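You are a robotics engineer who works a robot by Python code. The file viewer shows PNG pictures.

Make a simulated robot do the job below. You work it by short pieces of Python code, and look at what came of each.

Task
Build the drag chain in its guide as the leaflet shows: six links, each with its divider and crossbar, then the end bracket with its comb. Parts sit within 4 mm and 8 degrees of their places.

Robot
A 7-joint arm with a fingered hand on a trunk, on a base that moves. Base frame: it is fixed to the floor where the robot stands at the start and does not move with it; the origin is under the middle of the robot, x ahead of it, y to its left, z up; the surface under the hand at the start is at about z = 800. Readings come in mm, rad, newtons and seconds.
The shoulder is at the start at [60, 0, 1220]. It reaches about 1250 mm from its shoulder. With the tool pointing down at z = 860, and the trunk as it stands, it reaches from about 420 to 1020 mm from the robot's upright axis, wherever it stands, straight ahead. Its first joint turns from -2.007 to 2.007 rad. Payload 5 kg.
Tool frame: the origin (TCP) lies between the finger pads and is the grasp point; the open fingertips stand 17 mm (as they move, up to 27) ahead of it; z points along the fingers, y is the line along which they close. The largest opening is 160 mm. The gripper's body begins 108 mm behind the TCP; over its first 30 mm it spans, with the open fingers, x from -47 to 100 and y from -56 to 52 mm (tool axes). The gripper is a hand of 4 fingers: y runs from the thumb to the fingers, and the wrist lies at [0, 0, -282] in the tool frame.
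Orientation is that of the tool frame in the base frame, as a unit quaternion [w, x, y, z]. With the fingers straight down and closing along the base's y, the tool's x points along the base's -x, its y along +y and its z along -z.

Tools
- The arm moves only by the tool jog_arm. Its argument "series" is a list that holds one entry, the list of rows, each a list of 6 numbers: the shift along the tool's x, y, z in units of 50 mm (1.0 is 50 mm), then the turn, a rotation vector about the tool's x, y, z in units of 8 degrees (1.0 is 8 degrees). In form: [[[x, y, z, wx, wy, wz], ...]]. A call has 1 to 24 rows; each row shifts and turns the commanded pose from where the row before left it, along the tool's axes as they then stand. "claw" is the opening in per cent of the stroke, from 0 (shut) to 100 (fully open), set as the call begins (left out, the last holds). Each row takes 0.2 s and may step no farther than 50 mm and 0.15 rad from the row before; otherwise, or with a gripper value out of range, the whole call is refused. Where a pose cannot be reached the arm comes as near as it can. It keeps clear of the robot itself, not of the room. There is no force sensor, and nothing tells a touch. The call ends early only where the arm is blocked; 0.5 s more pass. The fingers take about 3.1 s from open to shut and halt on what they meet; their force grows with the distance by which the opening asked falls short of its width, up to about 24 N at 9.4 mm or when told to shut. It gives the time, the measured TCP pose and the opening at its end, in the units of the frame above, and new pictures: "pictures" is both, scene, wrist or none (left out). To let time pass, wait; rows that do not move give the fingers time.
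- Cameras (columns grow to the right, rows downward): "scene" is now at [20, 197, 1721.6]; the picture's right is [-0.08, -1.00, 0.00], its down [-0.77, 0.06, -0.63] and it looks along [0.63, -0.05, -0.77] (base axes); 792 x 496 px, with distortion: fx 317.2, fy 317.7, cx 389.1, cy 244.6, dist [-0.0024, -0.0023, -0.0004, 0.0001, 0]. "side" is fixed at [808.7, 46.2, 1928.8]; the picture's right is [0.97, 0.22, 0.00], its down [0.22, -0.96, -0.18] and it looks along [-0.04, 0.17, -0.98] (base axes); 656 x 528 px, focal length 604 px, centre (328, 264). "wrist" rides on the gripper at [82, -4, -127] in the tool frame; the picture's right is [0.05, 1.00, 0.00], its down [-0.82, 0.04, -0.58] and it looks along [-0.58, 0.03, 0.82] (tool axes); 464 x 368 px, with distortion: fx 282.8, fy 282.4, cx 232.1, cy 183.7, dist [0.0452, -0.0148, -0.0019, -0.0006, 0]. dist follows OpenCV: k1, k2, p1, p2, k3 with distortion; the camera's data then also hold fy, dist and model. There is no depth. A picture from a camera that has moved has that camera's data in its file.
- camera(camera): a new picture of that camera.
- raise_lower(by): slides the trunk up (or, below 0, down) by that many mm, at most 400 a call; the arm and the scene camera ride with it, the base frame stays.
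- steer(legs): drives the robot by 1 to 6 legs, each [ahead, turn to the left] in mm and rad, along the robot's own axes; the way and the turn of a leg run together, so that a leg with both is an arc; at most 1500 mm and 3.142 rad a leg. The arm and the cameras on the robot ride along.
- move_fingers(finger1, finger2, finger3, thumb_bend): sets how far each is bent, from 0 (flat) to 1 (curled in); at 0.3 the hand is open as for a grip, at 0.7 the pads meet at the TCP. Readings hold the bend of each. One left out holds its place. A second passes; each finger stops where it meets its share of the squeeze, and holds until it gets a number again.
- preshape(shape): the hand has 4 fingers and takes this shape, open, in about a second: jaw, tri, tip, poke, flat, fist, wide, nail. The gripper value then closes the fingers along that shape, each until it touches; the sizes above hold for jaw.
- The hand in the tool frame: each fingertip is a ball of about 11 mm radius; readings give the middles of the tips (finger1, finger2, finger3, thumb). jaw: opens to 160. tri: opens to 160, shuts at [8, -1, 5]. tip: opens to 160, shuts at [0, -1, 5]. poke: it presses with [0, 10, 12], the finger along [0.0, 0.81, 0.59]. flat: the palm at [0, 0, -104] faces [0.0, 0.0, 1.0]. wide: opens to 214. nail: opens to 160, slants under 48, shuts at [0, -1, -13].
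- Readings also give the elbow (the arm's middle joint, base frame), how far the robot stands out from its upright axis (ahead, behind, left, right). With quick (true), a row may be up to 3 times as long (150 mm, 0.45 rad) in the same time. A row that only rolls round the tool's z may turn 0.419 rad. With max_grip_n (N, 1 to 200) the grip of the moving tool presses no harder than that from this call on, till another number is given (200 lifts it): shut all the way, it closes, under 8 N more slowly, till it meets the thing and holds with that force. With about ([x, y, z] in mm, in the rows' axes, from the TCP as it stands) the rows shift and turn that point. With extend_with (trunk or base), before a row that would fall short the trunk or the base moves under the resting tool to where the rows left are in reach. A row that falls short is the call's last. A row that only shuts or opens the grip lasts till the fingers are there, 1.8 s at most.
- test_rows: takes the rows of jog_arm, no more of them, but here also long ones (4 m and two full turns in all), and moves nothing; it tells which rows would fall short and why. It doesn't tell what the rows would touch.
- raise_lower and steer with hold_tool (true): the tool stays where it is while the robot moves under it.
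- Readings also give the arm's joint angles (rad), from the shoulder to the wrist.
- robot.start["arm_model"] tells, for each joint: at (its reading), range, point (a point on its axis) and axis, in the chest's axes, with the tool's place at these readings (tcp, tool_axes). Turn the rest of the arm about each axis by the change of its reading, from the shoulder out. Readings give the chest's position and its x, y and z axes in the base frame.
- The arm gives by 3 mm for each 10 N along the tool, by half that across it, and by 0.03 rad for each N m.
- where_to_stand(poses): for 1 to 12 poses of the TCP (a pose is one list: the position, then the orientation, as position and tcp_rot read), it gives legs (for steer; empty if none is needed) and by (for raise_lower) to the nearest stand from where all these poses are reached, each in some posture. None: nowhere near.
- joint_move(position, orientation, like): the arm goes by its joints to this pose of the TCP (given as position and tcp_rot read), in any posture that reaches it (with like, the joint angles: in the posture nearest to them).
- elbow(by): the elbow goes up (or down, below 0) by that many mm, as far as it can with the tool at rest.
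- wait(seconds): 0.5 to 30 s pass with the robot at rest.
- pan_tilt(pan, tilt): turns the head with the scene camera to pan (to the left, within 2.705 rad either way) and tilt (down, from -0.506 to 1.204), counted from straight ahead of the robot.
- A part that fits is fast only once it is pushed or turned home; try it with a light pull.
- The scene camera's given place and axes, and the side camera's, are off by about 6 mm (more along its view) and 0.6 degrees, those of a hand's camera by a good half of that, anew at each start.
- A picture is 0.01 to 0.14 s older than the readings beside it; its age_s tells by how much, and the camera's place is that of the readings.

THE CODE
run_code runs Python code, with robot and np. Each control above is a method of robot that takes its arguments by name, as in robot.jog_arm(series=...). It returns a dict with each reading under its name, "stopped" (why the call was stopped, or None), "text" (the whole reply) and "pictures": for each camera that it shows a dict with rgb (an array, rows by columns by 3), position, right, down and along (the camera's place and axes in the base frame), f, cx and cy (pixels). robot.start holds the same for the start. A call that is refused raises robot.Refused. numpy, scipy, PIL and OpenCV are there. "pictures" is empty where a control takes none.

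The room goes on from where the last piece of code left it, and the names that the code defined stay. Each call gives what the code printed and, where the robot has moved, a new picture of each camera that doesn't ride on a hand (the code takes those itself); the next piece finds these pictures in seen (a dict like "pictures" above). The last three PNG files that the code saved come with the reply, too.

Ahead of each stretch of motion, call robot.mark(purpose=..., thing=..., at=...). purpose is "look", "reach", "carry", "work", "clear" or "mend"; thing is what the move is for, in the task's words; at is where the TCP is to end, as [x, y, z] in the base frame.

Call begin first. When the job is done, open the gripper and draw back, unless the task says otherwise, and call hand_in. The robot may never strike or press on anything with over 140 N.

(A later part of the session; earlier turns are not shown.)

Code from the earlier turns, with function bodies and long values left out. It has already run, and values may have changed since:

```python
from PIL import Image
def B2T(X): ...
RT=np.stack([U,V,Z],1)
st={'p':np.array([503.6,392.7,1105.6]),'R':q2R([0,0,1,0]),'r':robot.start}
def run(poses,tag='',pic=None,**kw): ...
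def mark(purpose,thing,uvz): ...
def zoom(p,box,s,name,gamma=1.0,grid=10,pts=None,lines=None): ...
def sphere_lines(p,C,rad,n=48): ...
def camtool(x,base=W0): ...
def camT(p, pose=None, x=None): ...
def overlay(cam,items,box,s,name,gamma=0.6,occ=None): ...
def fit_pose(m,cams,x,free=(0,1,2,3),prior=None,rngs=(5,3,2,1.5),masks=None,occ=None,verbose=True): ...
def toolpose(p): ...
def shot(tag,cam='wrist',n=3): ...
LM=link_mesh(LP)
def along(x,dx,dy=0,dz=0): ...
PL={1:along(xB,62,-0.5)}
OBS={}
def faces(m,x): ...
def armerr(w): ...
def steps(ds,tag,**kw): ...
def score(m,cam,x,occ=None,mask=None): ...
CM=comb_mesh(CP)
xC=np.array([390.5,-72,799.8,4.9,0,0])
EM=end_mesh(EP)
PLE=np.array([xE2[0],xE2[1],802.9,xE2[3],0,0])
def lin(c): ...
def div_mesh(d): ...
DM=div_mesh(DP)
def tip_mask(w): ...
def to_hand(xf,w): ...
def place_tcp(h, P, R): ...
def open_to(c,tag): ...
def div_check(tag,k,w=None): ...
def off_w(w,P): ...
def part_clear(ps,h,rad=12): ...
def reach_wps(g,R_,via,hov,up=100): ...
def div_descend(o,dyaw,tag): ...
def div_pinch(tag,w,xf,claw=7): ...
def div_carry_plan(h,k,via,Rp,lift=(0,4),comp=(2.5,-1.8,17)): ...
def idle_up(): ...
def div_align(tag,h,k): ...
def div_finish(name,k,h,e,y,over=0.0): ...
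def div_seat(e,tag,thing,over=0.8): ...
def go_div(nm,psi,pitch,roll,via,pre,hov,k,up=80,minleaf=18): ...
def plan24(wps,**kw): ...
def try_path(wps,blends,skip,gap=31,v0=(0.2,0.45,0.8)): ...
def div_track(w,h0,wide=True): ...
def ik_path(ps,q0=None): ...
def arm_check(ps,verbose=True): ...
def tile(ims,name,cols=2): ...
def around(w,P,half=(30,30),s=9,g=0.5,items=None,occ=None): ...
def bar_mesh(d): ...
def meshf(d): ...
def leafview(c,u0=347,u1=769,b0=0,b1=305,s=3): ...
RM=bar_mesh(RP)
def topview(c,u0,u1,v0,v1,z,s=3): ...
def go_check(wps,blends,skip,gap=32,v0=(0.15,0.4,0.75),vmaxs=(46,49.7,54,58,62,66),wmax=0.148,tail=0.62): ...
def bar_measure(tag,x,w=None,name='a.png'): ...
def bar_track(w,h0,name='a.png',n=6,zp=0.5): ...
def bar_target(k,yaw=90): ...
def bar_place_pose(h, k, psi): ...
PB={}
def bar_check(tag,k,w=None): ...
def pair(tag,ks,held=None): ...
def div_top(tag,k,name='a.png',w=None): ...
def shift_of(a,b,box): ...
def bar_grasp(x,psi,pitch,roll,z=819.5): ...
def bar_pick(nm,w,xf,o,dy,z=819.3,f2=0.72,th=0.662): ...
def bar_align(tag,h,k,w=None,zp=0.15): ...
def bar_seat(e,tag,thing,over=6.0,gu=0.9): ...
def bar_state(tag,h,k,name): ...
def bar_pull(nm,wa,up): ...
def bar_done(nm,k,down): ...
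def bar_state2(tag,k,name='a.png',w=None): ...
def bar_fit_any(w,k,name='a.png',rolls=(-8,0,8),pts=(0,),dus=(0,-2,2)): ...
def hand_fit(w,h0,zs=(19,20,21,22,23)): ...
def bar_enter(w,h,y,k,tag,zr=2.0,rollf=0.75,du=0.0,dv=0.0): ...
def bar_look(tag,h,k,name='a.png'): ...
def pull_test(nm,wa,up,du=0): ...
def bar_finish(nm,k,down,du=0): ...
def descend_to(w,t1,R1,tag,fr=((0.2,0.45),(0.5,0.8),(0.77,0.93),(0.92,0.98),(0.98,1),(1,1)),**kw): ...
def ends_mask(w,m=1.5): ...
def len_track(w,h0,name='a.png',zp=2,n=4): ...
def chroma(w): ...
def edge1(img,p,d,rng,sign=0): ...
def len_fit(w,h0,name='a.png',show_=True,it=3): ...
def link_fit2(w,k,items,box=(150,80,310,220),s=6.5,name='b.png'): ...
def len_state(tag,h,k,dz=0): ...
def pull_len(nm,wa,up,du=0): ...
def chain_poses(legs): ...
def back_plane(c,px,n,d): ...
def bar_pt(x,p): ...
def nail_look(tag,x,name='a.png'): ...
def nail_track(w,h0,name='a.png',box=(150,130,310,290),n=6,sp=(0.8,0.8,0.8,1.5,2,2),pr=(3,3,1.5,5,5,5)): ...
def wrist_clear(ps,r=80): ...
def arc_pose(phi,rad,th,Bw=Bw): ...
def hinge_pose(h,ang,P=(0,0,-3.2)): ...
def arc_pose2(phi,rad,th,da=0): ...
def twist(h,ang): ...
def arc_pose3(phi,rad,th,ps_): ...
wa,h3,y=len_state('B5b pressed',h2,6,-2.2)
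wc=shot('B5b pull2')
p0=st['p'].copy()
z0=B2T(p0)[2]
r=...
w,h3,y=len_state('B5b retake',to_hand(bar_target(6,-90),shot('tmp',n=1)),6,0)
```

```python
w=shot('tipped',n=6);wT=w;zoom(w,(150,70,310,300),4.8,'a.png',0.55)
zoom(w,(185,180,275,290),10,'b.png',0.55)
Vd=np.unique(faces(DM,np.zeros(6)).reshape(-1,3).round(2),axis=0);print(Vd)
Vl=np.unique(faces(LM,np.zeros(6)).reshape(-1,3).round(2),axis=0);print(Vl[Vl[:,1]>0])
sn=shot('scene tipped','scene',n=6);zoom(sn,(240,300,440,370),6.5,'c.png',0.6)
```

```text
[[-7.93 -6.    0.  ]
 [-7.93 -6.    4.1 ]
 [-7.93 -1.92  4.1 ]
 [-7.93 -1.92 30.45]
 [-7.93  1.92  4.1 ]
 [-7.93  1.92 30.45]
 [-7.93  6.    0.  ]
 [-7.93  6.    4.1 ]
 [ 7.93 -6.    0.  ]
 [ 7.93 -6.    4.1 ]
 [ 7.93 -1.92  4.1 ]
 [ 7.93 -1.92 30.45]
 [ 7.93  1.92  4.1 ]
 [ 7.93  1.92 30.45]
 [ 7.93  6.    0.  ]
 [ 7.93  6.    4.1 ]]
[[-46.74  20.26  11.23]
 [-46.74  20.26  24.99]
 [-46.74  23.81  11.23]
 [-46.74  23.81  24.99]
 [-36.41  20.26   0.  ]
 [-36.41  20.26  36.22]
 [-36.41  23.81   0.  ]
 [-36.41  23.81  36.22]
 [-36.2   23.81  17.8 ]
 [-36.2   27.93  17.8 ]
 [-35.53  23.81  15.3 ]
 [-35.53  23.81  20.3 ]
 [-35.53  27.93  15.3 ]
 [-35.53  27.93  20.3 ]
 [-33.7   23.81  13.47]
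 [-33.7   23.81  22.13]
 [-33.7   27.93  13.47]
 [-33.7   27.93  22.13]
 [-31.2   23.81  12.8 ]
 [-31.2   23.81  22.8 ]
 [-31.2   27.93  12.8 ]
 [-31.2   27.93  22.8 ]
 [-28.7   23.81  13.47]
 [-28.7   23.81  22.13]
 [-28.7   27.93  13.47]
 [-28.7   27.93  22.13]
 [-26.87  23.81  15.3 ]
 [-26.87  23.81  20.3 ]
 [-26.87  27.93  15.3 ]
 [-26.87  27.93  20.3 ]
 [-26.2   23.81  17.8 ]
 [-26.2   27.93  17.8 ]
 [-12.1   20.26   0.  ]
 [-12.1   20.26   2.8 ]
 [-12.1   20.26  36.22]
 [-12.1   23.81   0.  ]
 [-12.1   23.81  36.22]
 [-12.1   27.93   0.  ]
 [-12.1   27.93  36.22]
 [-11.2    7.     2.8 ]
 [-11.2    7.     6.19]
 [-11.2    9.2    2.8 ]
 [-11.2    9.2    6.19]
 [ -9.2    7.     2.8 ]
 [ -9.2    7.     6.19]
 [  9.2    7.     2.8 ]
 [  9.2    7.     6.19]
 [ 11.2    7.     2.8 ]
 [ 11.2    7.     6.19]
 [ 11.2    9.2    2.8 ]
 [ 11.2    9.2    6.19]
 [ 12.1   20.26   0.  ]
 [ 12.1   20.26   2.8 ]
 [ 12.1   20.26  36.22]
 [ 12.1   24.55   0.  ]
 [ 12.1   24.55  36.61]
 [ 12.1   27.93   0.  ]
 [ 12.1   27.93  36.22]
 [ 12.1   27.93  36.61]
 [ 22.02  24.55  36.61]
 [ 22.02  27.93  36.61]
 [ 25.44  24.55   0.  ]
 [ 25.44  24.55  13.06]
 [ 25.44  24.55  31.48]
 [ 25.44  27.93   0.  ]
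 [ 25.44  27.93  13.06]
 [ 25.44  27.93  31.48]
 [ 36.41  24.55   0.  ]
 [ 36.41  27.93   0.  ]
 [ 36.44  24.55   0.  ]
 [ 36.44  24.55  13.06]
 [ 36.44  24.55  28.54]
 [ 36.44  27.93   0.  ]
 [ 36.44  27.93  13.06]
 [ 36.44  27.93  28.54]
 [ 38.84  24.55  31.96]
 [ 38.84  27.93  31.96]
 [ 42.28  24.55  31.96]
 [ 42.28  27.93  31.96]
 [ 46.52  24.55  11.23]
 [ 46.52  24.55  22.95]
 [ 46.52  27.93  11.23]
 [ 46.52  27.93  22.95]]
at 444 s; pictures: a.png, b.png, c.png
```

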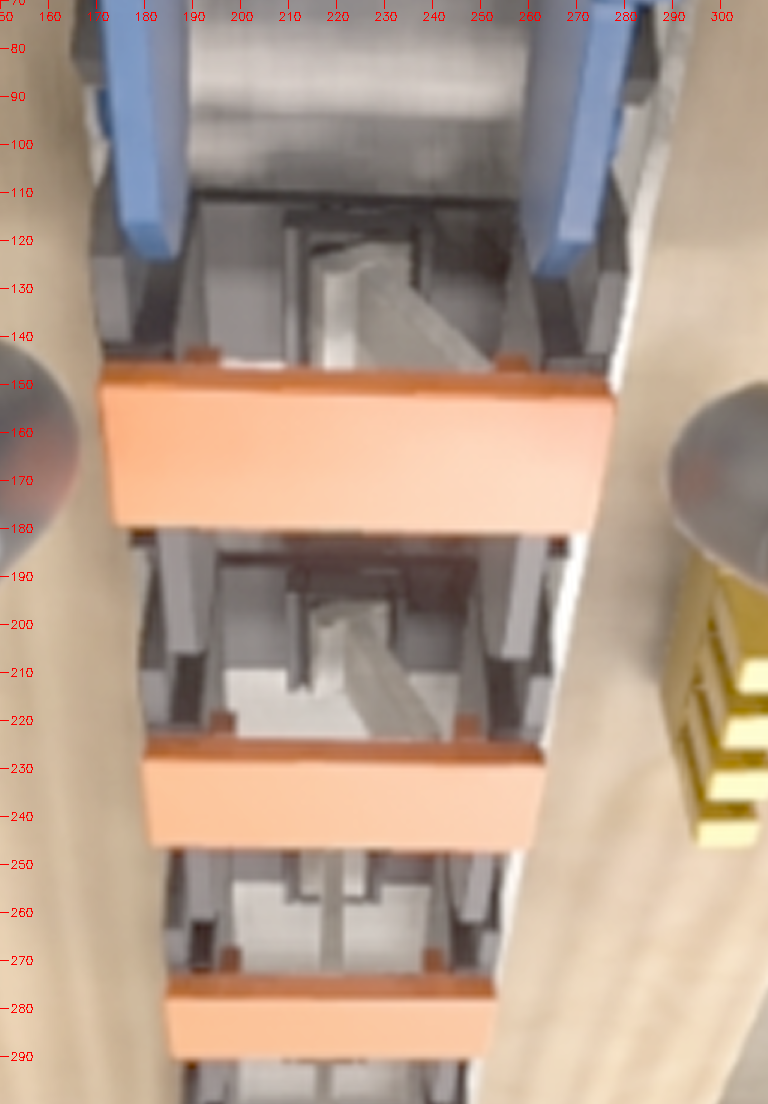

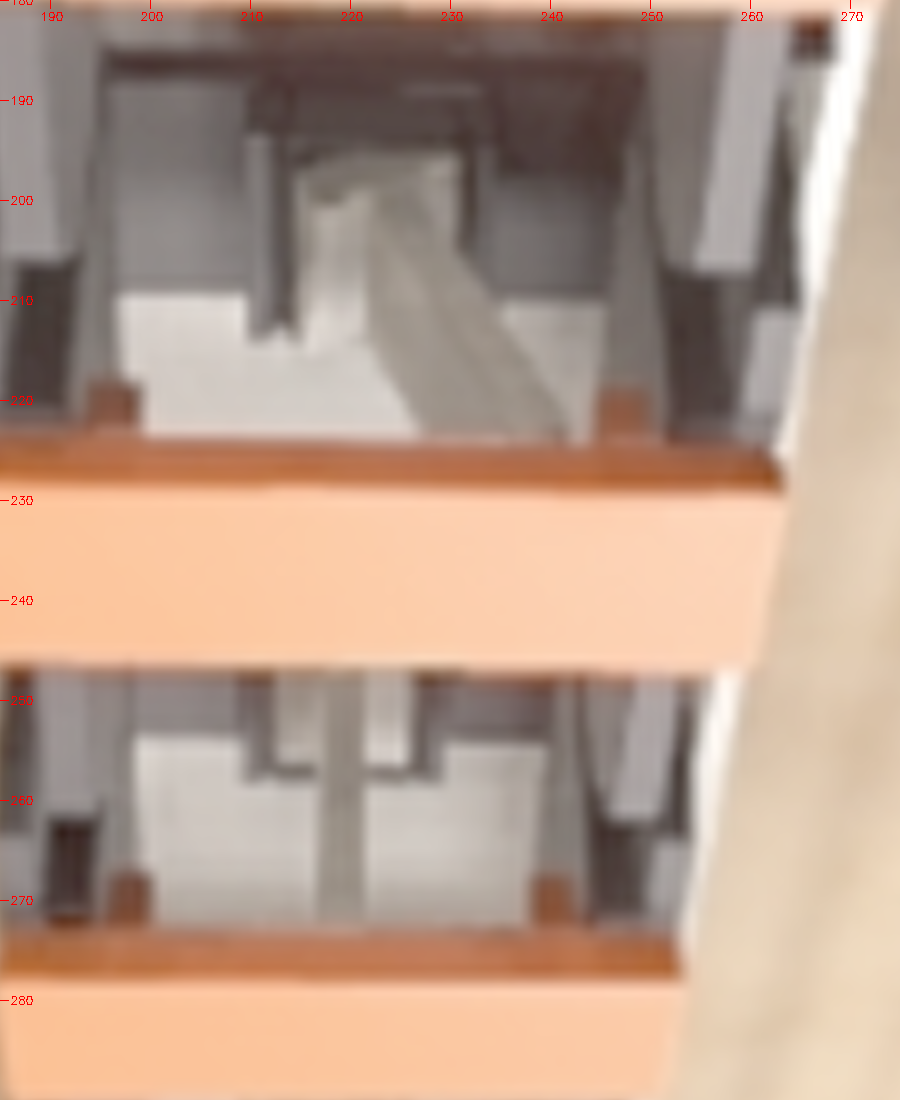

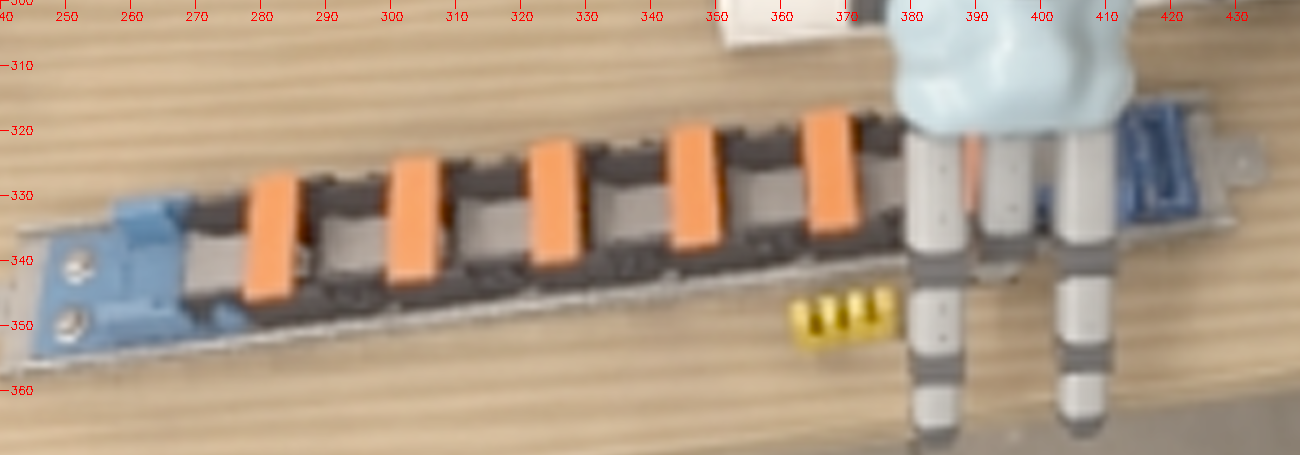

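```python
c=camT(wT);PL[6][:2]=[453.0,-2.1];PB[6]=bar_target(6,-90)
y5=link_fit2(wT,5,[faces(RM,PB[j]) for j in PB],box=(170,170,290,260),s=8,name='c.png');PL[5][:2]=y5[:2];PB[5]=bar_target(5,90)
DT={}
for k,box,nm in((6,(195,105,275,160),'a.png'),(5,(195,185,260,230),'b.png')):
    occ=np.vstack([faces(RM,PB[j]) for j in PB]+[faces(LM,PL[k])]);res=[]
    for rl in(22,28,34,40):
        for dv in(-1.5,0.5,2):
            x0=along(PL[k],0,dv,4.6+6*np.sin(np.radians(rl)));x0[5]=rl
            y_=fit_pose(DM,[lin(c)],x0,free=(0,1,2,3,5),prior=[1.5,2,1,4,2,5],occ=occ,rngs=(2.5,1.5,1.2),verbose=False);res.append((score(DM,lin(c),y_,occ,None),y_))
    res.sort(key=lambda a_:-a_[0])
    for s_,y_ in res[:4]: print(k,'%.2f'%s_,y_-PL[k],'foot edge',bar_pt(y_,(0,-6,0))-PL[k][:3],'top',bar_pt(y_,(0,-1.92,30.45))-PL[k][:3])
    DT[k]=res[0][1];overlay(c,[(DM,DT[k],(0,255,0))],box,12,nm,0.5,occ=occ)
```

```text
best [390.36  -2.31 802.9    0.31   0.     0.  ] score 5.98
6 5.46 [ 0.39  0.72  7.88 -0.42  0.   29.26] foot edge [ 0.33 -4.51  4.94] top [  0.21 -15.83  33.5 ]
6 5.43 [ 0.21  0.76  7.54  0.05  0.   29.31] foot edge [ 0.2  -4.47  4.6 ] top [  0.16 -15.82  33.15]
6 5.41 [ 0.52  0.78  8.11  0.87  0.   29.22] foot edge [ 0.58 -4.46  5.18] top [  0.71 -15.76  33.75]
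6 4.44 [-0.21 -0.21  7.01  1.29  0.   18.67] foot edge [-0.11 -5.89  5.09] top [  0.   -11.77  35.25]
5 5.63 [ 0.38  0.3   6.61  2.09  0.   24.59] foot edge [ 0.58 -5.15  4.12] top [  0.9  -14.11  33.5 ]
5 5.63 [ 0.63  0.3   6.84  2.15  0.   24.57] foot edge [ 0.83 -5.15  4.35] top [  1.17 -14.1   33.74]
5 5.63 [ 0.93  0.42  7.1   2.42  0.   24.81] foot edge [ 1.16 -5.02  4.58] top [  1.54 -14.09  33.93]
5 5.63 [ 0.37  0.29  6.59  2.12  0.   24.57] foot edge [ 0.57 -5.16  4.09] top [  0.9  -14.1   33.48]
at 444 s; pictures: c.png, a.png, b.png
```

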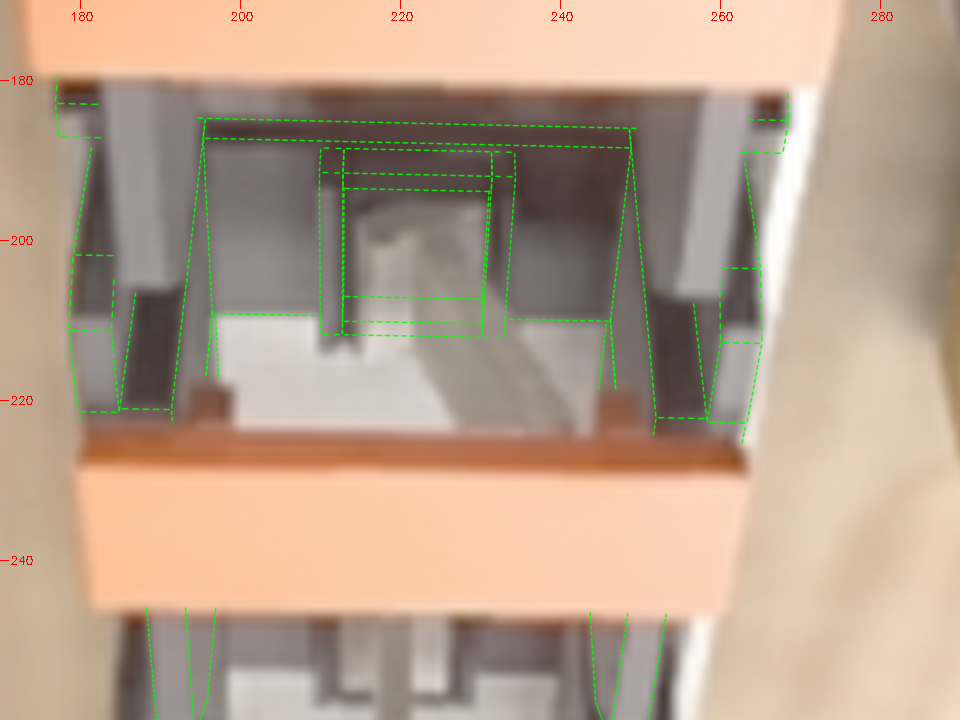

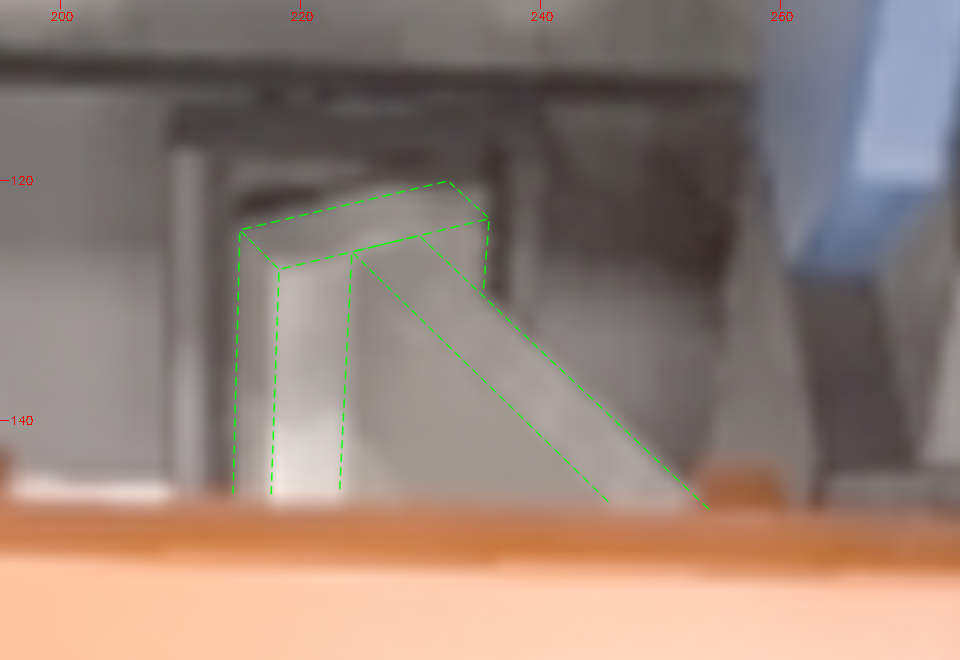

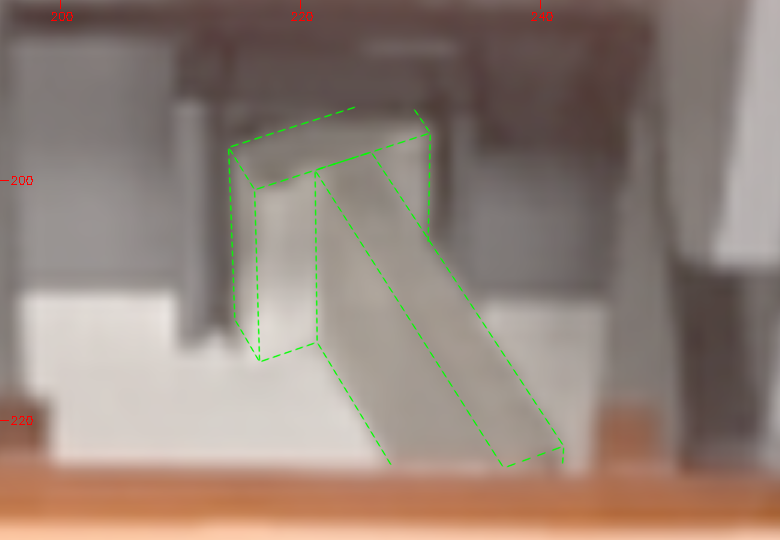

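```python
mark('work','crossbar of link 6',B2T(st['p'])+[0,1,4])
r=steps([(0,0.8,0.5),(0,1.1,0.7)],'centre')
r=run([(st['p'].copy(),st['R'])],'B5b pinch',claw=0,max_grip_n=6);print(r['fingertips'])
wa=shot('B5b pinch');h3=len_fit(wa,to_hand(bar_target(6,-90),wa),show_=False);print(armerr(wa))
r=steps([(0,0,1.2),(0,0,2.6),(0,0,3.6),(0,0,4.0)],'B5b pull3');wb=shot('B5b pull3');print(r['fingertips'])
print('hand rose %.1f'%(B2T(toolpose(wb)[0])[2]-B2T(toolpose(wa)[0])[2]),armerr(wb))
tile([zoom(a_,(160,90,300,230),4.4,None,0.55) for a_ in(wa,wb)],'b.png')
for n_,box in(('bar lug L',(186,138,204,152)),('bar lug R',(250,139,268,153)),('link L',(172,122,195,140)),('link R',(262,128,284,144)),('link far',(184,187,198,210)),('link far R',(252,187,266,210)),('prev bar',(180,214,270,234))): print(n_,shift_of(wa,wb,box))
```

```text
[centre] t=444.7 at [456.38  -2.06 850.7 ] err [ 0.54 -0.59 -0.3 ] ang [ 0.1   0.1  -0.11] gap 64.8 stopped None
[B5b pinch] t=445.8 at [456.16  -2.27 850.5 ] err [ 0.33 -0.8  -0.5 ] ang [ 0.04 -0.05 -0.11] gap 51.0 stopped None
[[30.7, 119.8, -10.0], [0.2, 36.6, 5.8], [-30.2, 119.0, -12.0], [0.1, -37.1, 3.7]]
h [  -1.19    0.83   18.6    88.94   -1.24 -172.8 ] top centre [-2.55  1.09  7.79] world [452.84  -4.03 832.34 -89.35   0.11   0.48] rms 0.26
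[ 0.36 -1.34 -0.35]
[B5b pull3] t=446.9 at [456.15  -2.69 853.4 ] err [ 0.31 -1.22 -1.6 ] ang [ 0.04 -0.05 -0.11] gap 50.6 stopped None
[[29.8, 98.6, 3.1], [0.2, 36.6, 5.8], [-30.8, 96.3, 4.6], [0.1, -37.1, 3.7]]
hand rose 4.0 [-0.   -1.71 -0.33]
bar lug L [ 0.97  0.2  -0.4 ]
bar lug R [ 0.98  0.   -0.2 ]
link L [ 0.98  0.4  -0.4 ]
link R [ 0.99  0.   -0.4 ]
link far [0.91 0.   0.2 ]
link far R [ 0.92  0.   -0.2 ]
prev bar [ 0.98 -0.2  -4.6 ]
at 447 s; pictures: scene, side, b.png
```

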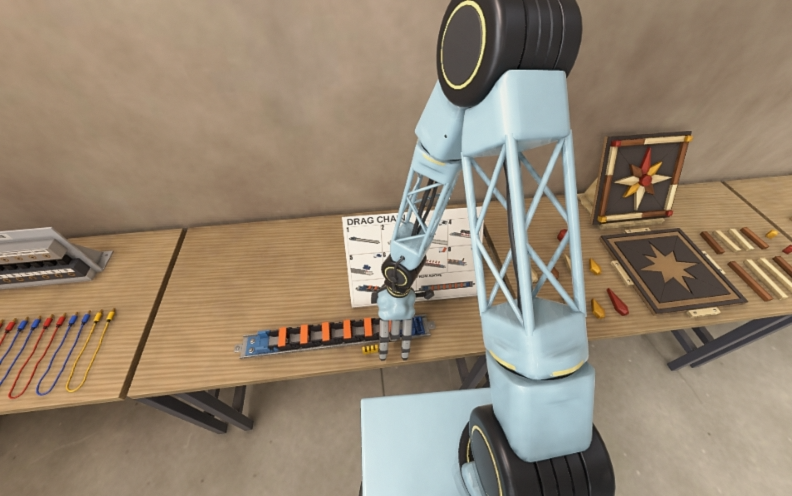

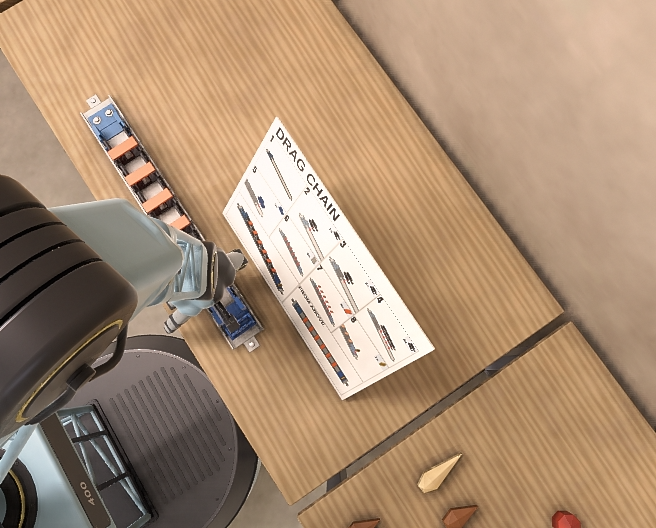

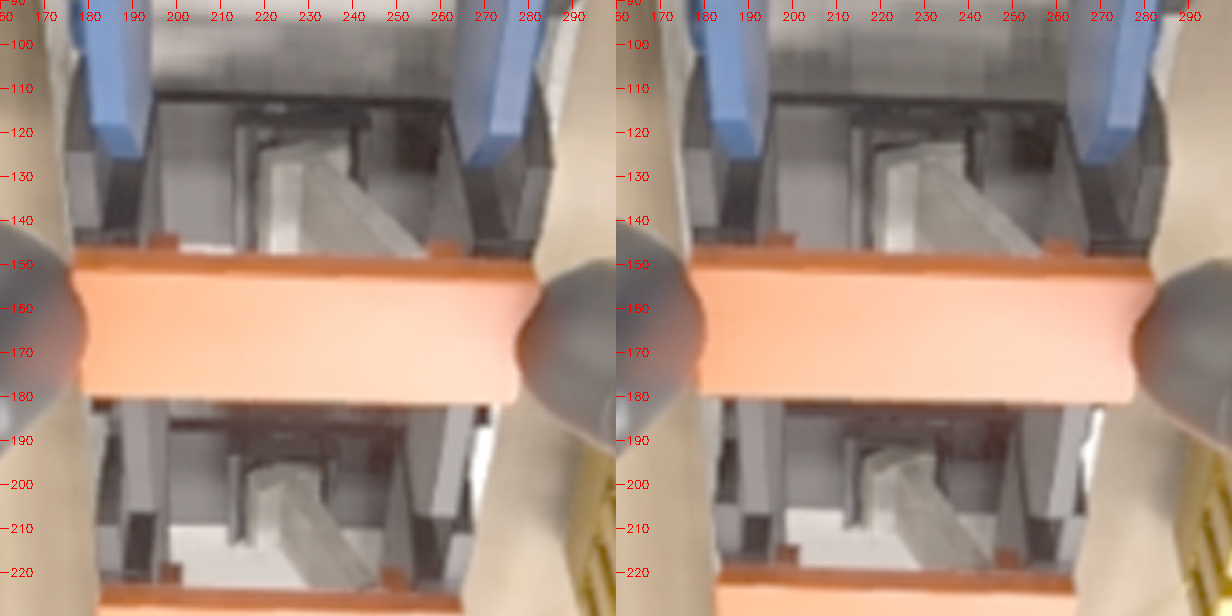

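```python
r=steps([(0,0.2,-1.6),(0,0.4,-3.0),(0,0.5,-3.8),(0,0.5,-4.0)],'B5b back')
mark('clear','crossbar of link 6',B2T(st['p']));r=open_to(42,'B5b open');print(r['fingertips'])
w=shot('B5b open',n=4);wT2=w;h3=len_fit(w,to_hand(bar_target(6,-90),w),pr=(5,5,0.5,4,0.4,2),show_=False)
items=[faces(RM,PB[j]) for j in PB]
y=link_fit2(w,6,items,name='b.png');PL[6][:2]=y[:2];PB[6]=bar_target(6,-90)
y=link_fit2(w,5,items,box=(170,170,290,260),s=8,name='c.png');PL[5][:2]=y[:2];PB[5]=bar_target(5,90)
def div_lean(w,k,name=None,box=None,rls=(0,12,22,28,34)):
    c=lin(camT(w));occ=np.vstack([faces(RM,PB[j]) for j in PB]+[faces(LM,PL[k])]);res=[]
    for rl in rls:
        for dv in(-1,0.7):
            x0=along(PL[k],0,dv,4.6+6*np.sin(np.radians(abs(rl))));x0[5]=rl
            y_=fit_pose(DM,[c],x0,free=(0,1,3,5),prior=[1.5,2,1,3,2,5],occ=occ,rngs=(2.5,1.5,1.2),masks=[tip_mask(w)],verbose=False);res.append((score(DM,c,y_,occ,tip_mask(w)),y_))
    res.sort(key=lambda a_:-a_[0]);y_=res[0][1];print(k,'%.2f'%res[0][0],'divider - link',y_-PL[k],[('%.1f'%a_[0],round(a_[1][5])) for a_ in res[1:5]])
    if name: overlay(camT(w),[(DM,y_,(0,255,0))],box,10,name,0.5,occ=occ)
    return y_
DT[6]=div_lean(w,6);DT[5]=div_lean(w,5);print(PL[5],PL[6],PLE)
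```

```text
[B5b back] t=447.8 at [455.42  -1.33 850.7 ] err [-0.42 -0.35 -0.3 ] ang [ 0.04 -0.05 -0.11] gap 50.6 stopped None
[B5b open] t=449.6 at [455.27  -1.46 850.6 ] err [-0.57 -0.49 -0.4 ] ang [ 0.04 -0.05 -0.11] gap 66.6 stopped None
[[30.0, 121.3, -12.6], [0.0, 44.2, 5.7], [-30.2, 122.5, -13.3], [0.5, -46.0, 4.5]]
h [  -0.32    1.07   18.61   89.84   -1.18 -172.56] top centre [-1.73  1.3   7.81] world [452.79  -3.33 832.16 -90.24  -0.05   0.76] rms 0.24
best [453.21  -3.31 802.9   -0.06   0.     0.  ] score 6.20
best [390.37  -3.02 802.9   -0.24   0.     0.  ] score 5.80
6 5.68 divider - link [ 1.    0.58  7.96  1.55  0.   27.34] [('5.7', 27), ('5.7', 27), ('5.6', 28), ('4.4', 18)]
5 5.15 divider - link [ 0.57  0.25  6.85  1.08  0.   26.3 ] [('5.1', 27), ('5.1', 27), ('5.0', 28), ('5.0', 28)]
[390.37  -3.02 802.9    0.     0.     0.  ] [453.21  -3.31 802.9   -0.21   0.     0.  ] [515.69  -1.47 802.9   -0.13   0.     0.  ]
at 450 s; pictures: scene, side, b.png, c.png
```

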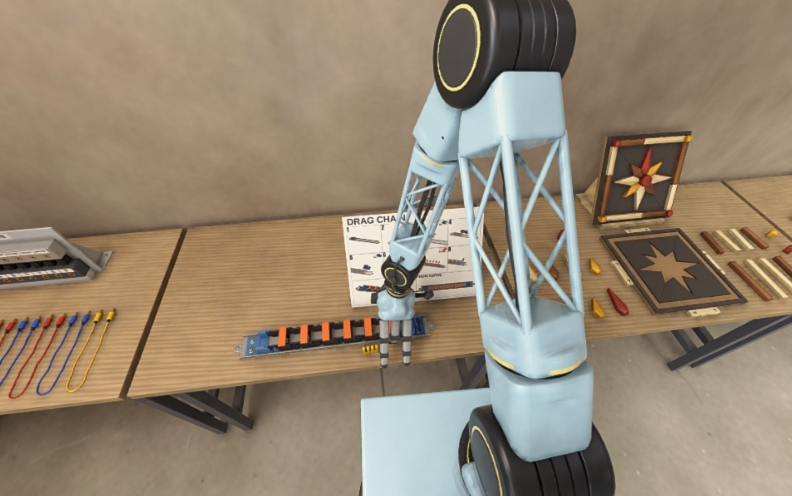

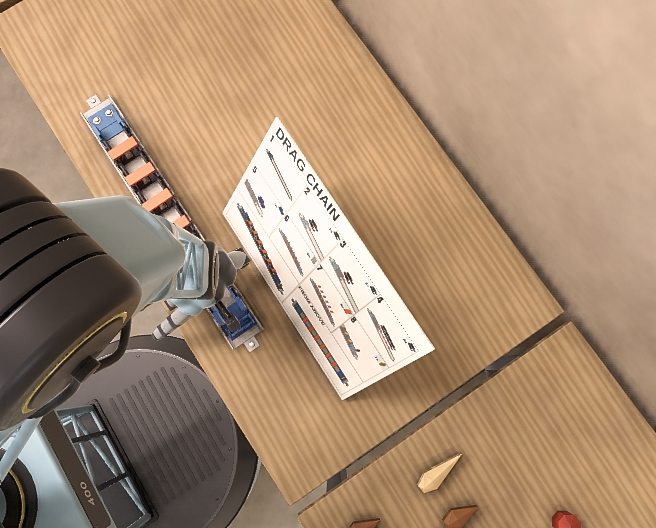

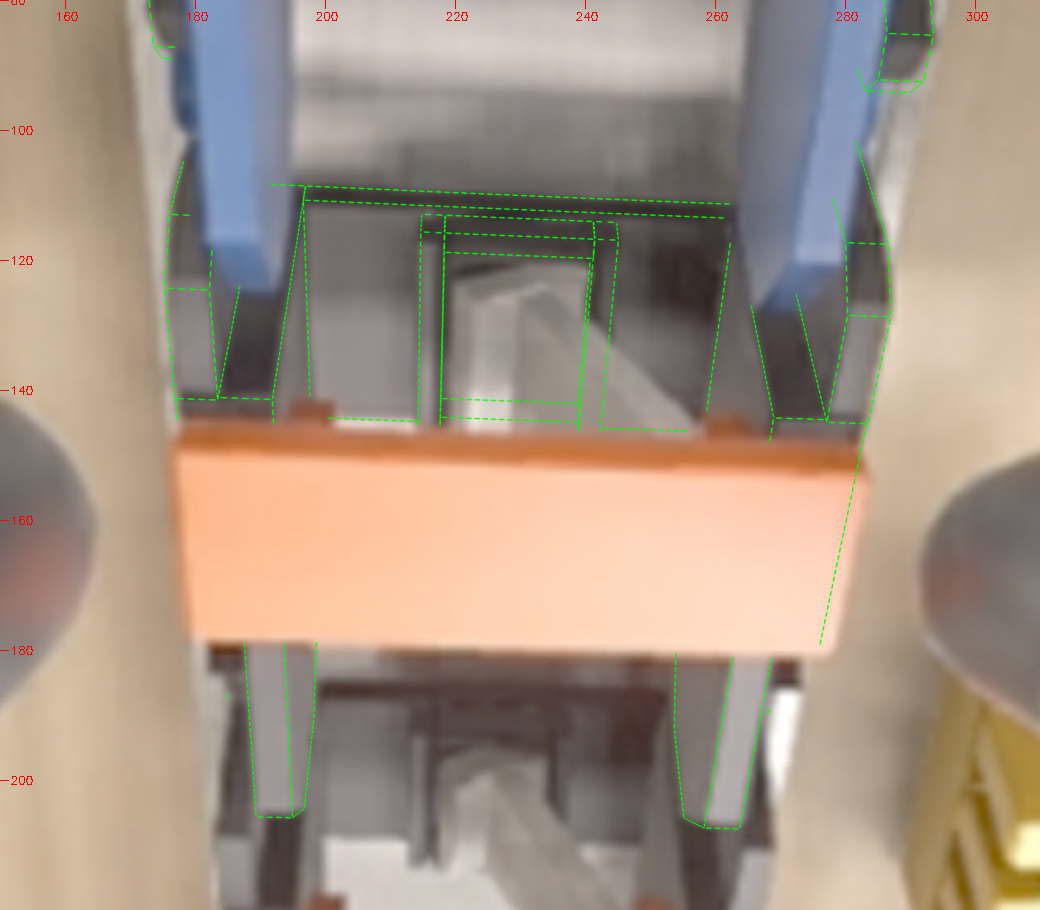

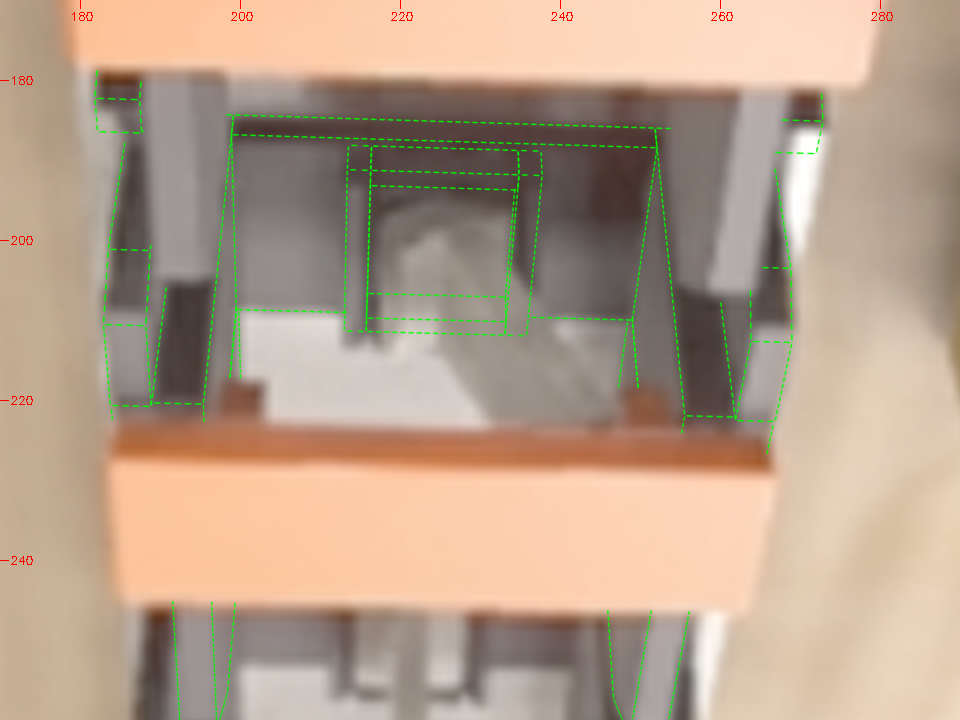

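```python
import inspect
w=shot('now');sd=shot('now','side');sc=shot('now','scene')
zoom(w,(0,0,464,368),2.4,'a.png',0.6,grid=20)
Image.fromarray(sd['rgb']).resize((1312,1056),Image.BICUBIC).save('b.png')
Image.fromarray(sc['rgb']).resize((1584,992),Image.BICUBIC).save('c.png')
print({k:v for k,v in st['r'].items() if k not in('pictures','text')})
print(DT, PL, PB, PLE, xC)
print(OBS)
```

```text
{'stopped': None, 'time': 449.6, 'position': [560.8, 151.7, 850.6], 'tcp_rot': [-0.011, 0.927, -0.37, -0.058], 'finger_gap': 66.6, 'shape': 'tip', 'bend': [0.03, 0.53, 0.02, 0.53], 'fingertips': [[30.0, 121.3, -12.6], [0.0, 44.2, 5.7], [-30.2, 122.5, -13.3], [0.5, -46.0, 4.5]], 'joint angles': [-0.096, 0.675, 0.243, 2.435, 2.436, -0.049, 0.953], 'elbow': [617.4, 45.7, 1580.8], "joints allow a turn about the tool's z of": [2.443, -4.538], 'trunk travel left (down, up)': [-575.0, 415.0], 'robot x, y, heading': [363.1, -268.0, 0.772], 'stands out': [529.0, 310.0, 350.0, 350.0], 'chest position': [358.4, -268.6, 1220.3], 'chest axes': [[0.7152, 0.6989, -0.0001], [-0.6989, 0.7152, -0.0001], [0.0, 0.0002, 1.0]], 'head pan, tilt': [-0.082, 0.883]}
{6: array([454.21,  -2.73, 810.86,   1.35,   0.  ,  27.34]), 5: array([390.94,  -2.78, 809.75,   1.08,   0.  ,  26.3 ])} {1: array([144.44,  -4.55, 803.1 ,  -0.03,   0.  ,   0.  ]), 2: array([205.61,  -2.12, 803.  ,   0.05,   0.  ,   0.  ]), 3: array([267.24,  -1.76, 803.  ,   0.25,   0.  ,   0.  ]), 4: array([328.83,  -1.57, 802.9 ,  -0.08,   0.  ,   0.  ]), 5: array([390.37,  -3.02, 802.9 ,   0.  ,   0.  ,   0.  ]), 6: array([453.21,  -3.31, 802.9 ,  -0.21,   0.  ,   0.  ])} {1: array([144.47,  -4.57, 831.97,  90.1 ,   0.  ,   0.  ]), 2: array([205.46,  -2.64, 831.43,  90.29,   0.  ,   0.  ]), 3: array([266.92,  -1.35, 833.25, -88.88,   1.23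,   0.16]), 4: array([328.83,  -1.57, 832.2 , -90.  ,   0.  ,   0.  ]), 5: array([390.37,  -3.02, 832.2 ,  90.  ,   0.  ,   0.  ]), 6: array([453.21,  -3.31, 832.2 , -90.  ,   0.  ,   0.  ])} [515.69  -1.47 802.9   -0.13   0.     0.  ] [390.5 -72.  799.8   4.9   0.    0. ]
{'chain': (array([275. ,  -2. , 799.8,   0. ,   0. ,   0. ]), (253, 30), 44), 'comb': (array([390.5, -72. , 799.8,   4.9,   0. ,   0. ]), (22, 4.7), 35), 'cream': (array([968. , 157. , 799.8,  92. ,   0. ,   0. ]), (52, 19), 20), 'brown': (array([1045. ,  150. ,  799.8,   90. ,    0. ,    0. ]), (45, 19), 20), 'brown2': (array([972. , -20. , 799.8,  90. ,   0. ,   0. ]), (45, 19), 20), 'rib1': (array([420. , 245. , 799.8,   0. ,   0. ,   0. ]), (5, 21), 230), 'rib2': (array([682. , 245. , 799.8,   0. ,   0. ,   0. ]), (5, 21), 230), 'guide end': (array([562. ,  -3. , 799.8,   0. ,   0. ,   0. ]), (36, 34), 16)}
at 450 s; pictures: a.png, b.png, c.png
```

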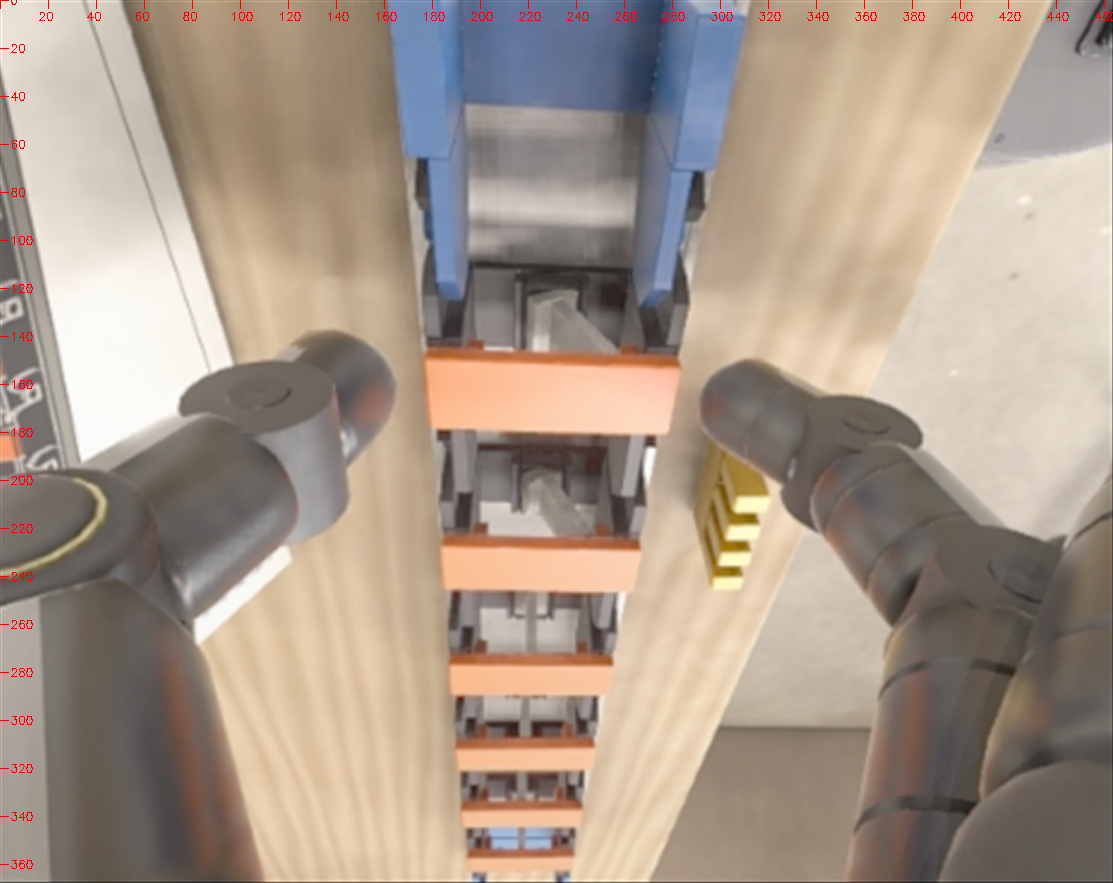

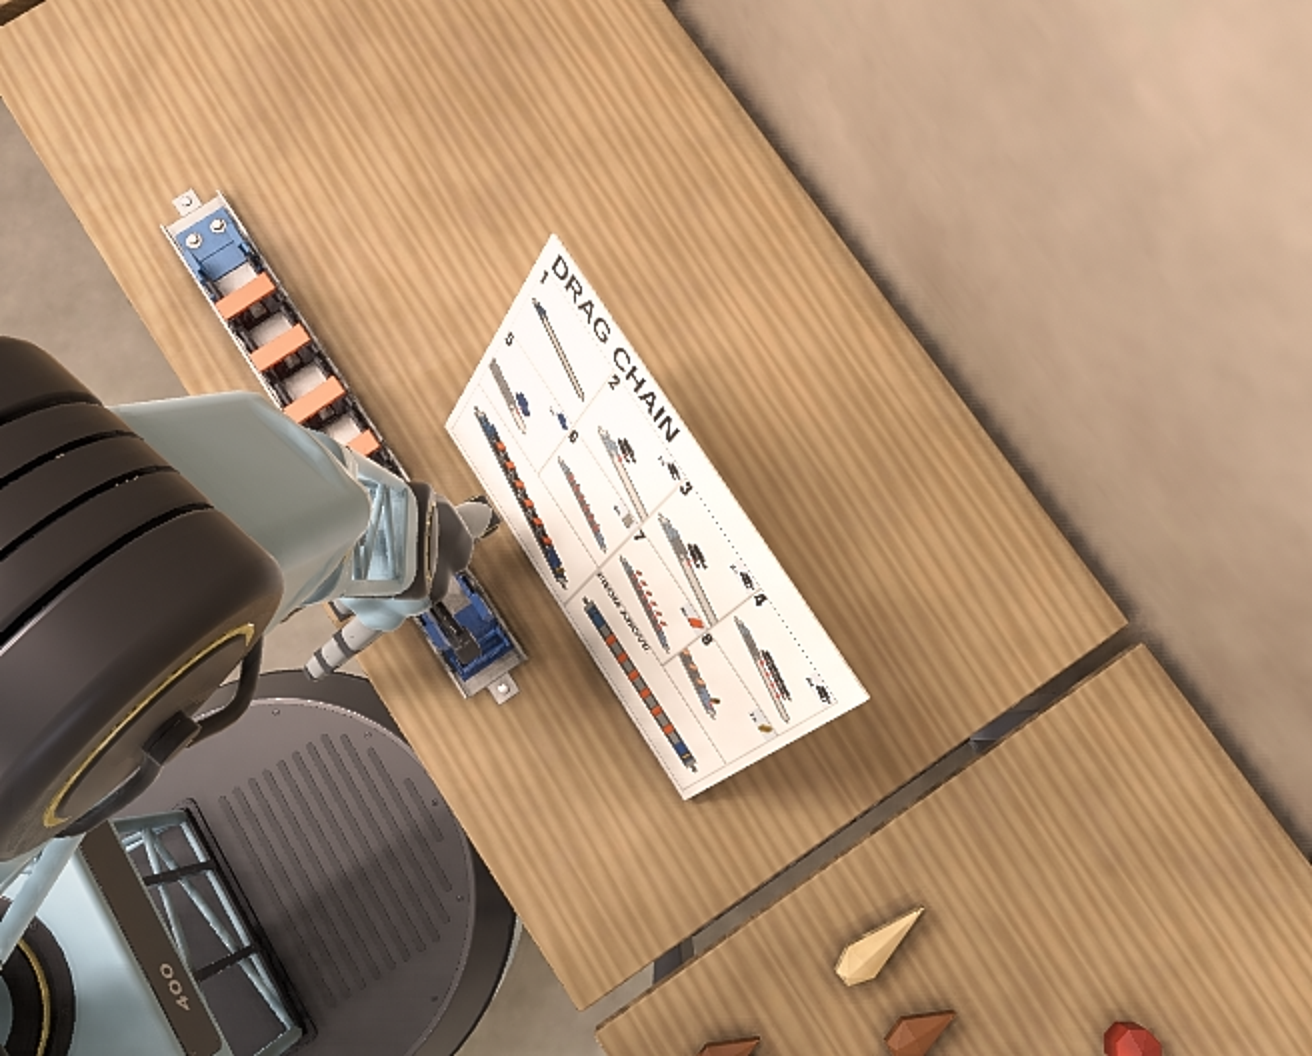

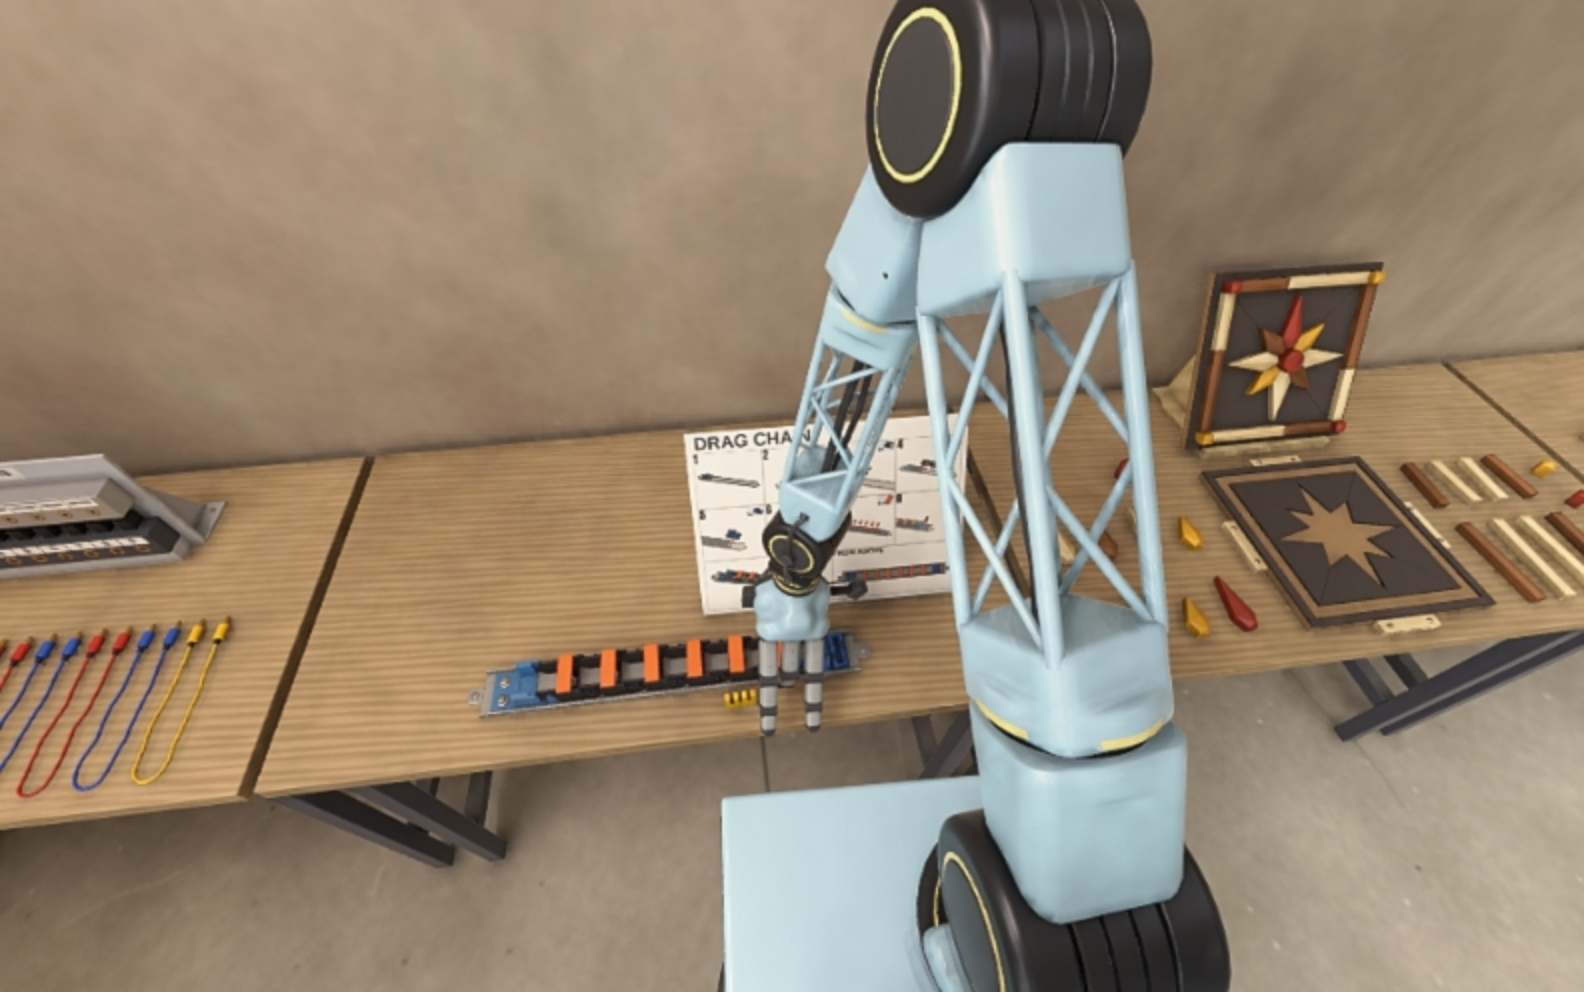

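```python
print(type(LM),[k for k in vars(LM)])
for nm,m in(('LM',LM),('DM',DM),('RM',RM),('CM',CM),('EM',EM)):
    P=m.E.reshape(-1,3)
    print(nm,'x',np.unique(P[:,0].round(1))[:60],'\n y',np.unique(P[:,1].round(1)),'\n z',np.unique(P[:,2].round(1))[:60])
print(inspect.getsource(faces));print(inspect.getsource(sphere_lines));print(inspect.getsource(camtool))
a=zoom(w,(190,95,280,245),8,None,0.6,grid=10)
b=zoom(w,(190,230,270,368),8,None,0.6,grid=10)
tile([a,b],'a.png')
```

```text
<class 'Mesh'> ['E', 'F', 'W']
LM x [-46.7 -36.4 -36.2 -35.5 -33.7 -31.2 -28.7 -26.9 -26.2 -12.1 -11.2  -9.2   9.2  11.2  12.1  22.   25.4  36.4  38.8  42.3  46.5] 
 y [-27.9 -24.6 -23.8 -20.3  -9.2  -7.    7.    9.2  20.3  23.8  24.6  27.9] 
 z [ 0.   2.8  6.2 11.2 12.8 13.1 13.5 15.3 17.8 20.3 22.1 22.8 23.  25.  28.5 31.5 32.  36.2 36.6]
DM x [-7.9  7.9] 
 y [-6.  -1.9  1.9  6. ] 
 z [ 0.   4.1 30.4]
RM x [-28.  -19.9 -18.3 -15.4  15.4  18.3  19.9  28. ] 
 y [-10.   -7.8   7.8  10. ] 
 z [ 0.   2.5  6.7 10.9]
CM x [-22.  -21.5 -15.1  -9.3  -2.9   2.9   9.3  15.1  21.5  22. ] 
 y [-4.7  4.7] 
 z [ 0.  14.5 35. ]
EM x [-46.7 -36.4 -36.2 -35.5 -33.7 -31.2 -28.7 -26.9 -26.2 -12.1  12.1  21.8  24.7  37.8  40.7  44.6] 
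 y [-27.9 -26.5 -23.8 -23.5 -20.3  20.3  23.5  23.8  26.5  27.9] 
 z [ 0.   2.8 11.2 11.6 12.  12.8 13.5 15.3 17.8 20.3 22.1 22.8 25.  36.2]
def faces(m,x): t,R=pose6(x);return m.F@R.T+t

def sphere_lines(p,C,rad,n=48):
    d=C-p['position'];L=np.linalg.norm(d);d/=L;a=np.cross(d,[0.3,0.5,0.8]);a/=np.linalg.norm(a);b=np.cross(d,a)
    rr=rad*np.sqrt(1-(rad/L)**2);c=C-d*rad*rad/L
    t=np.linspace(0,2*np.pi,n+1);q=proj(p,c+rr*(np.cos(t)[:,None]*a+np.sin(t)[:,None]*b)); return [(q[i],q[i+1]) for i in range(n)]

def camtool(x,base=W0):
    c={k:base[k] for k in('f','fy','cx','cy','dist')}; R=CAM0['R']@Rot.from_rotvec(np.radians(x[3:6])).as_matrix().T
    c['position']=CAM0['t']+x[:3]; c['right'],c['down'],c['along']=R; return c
at 450 s; pictures: a.png
```

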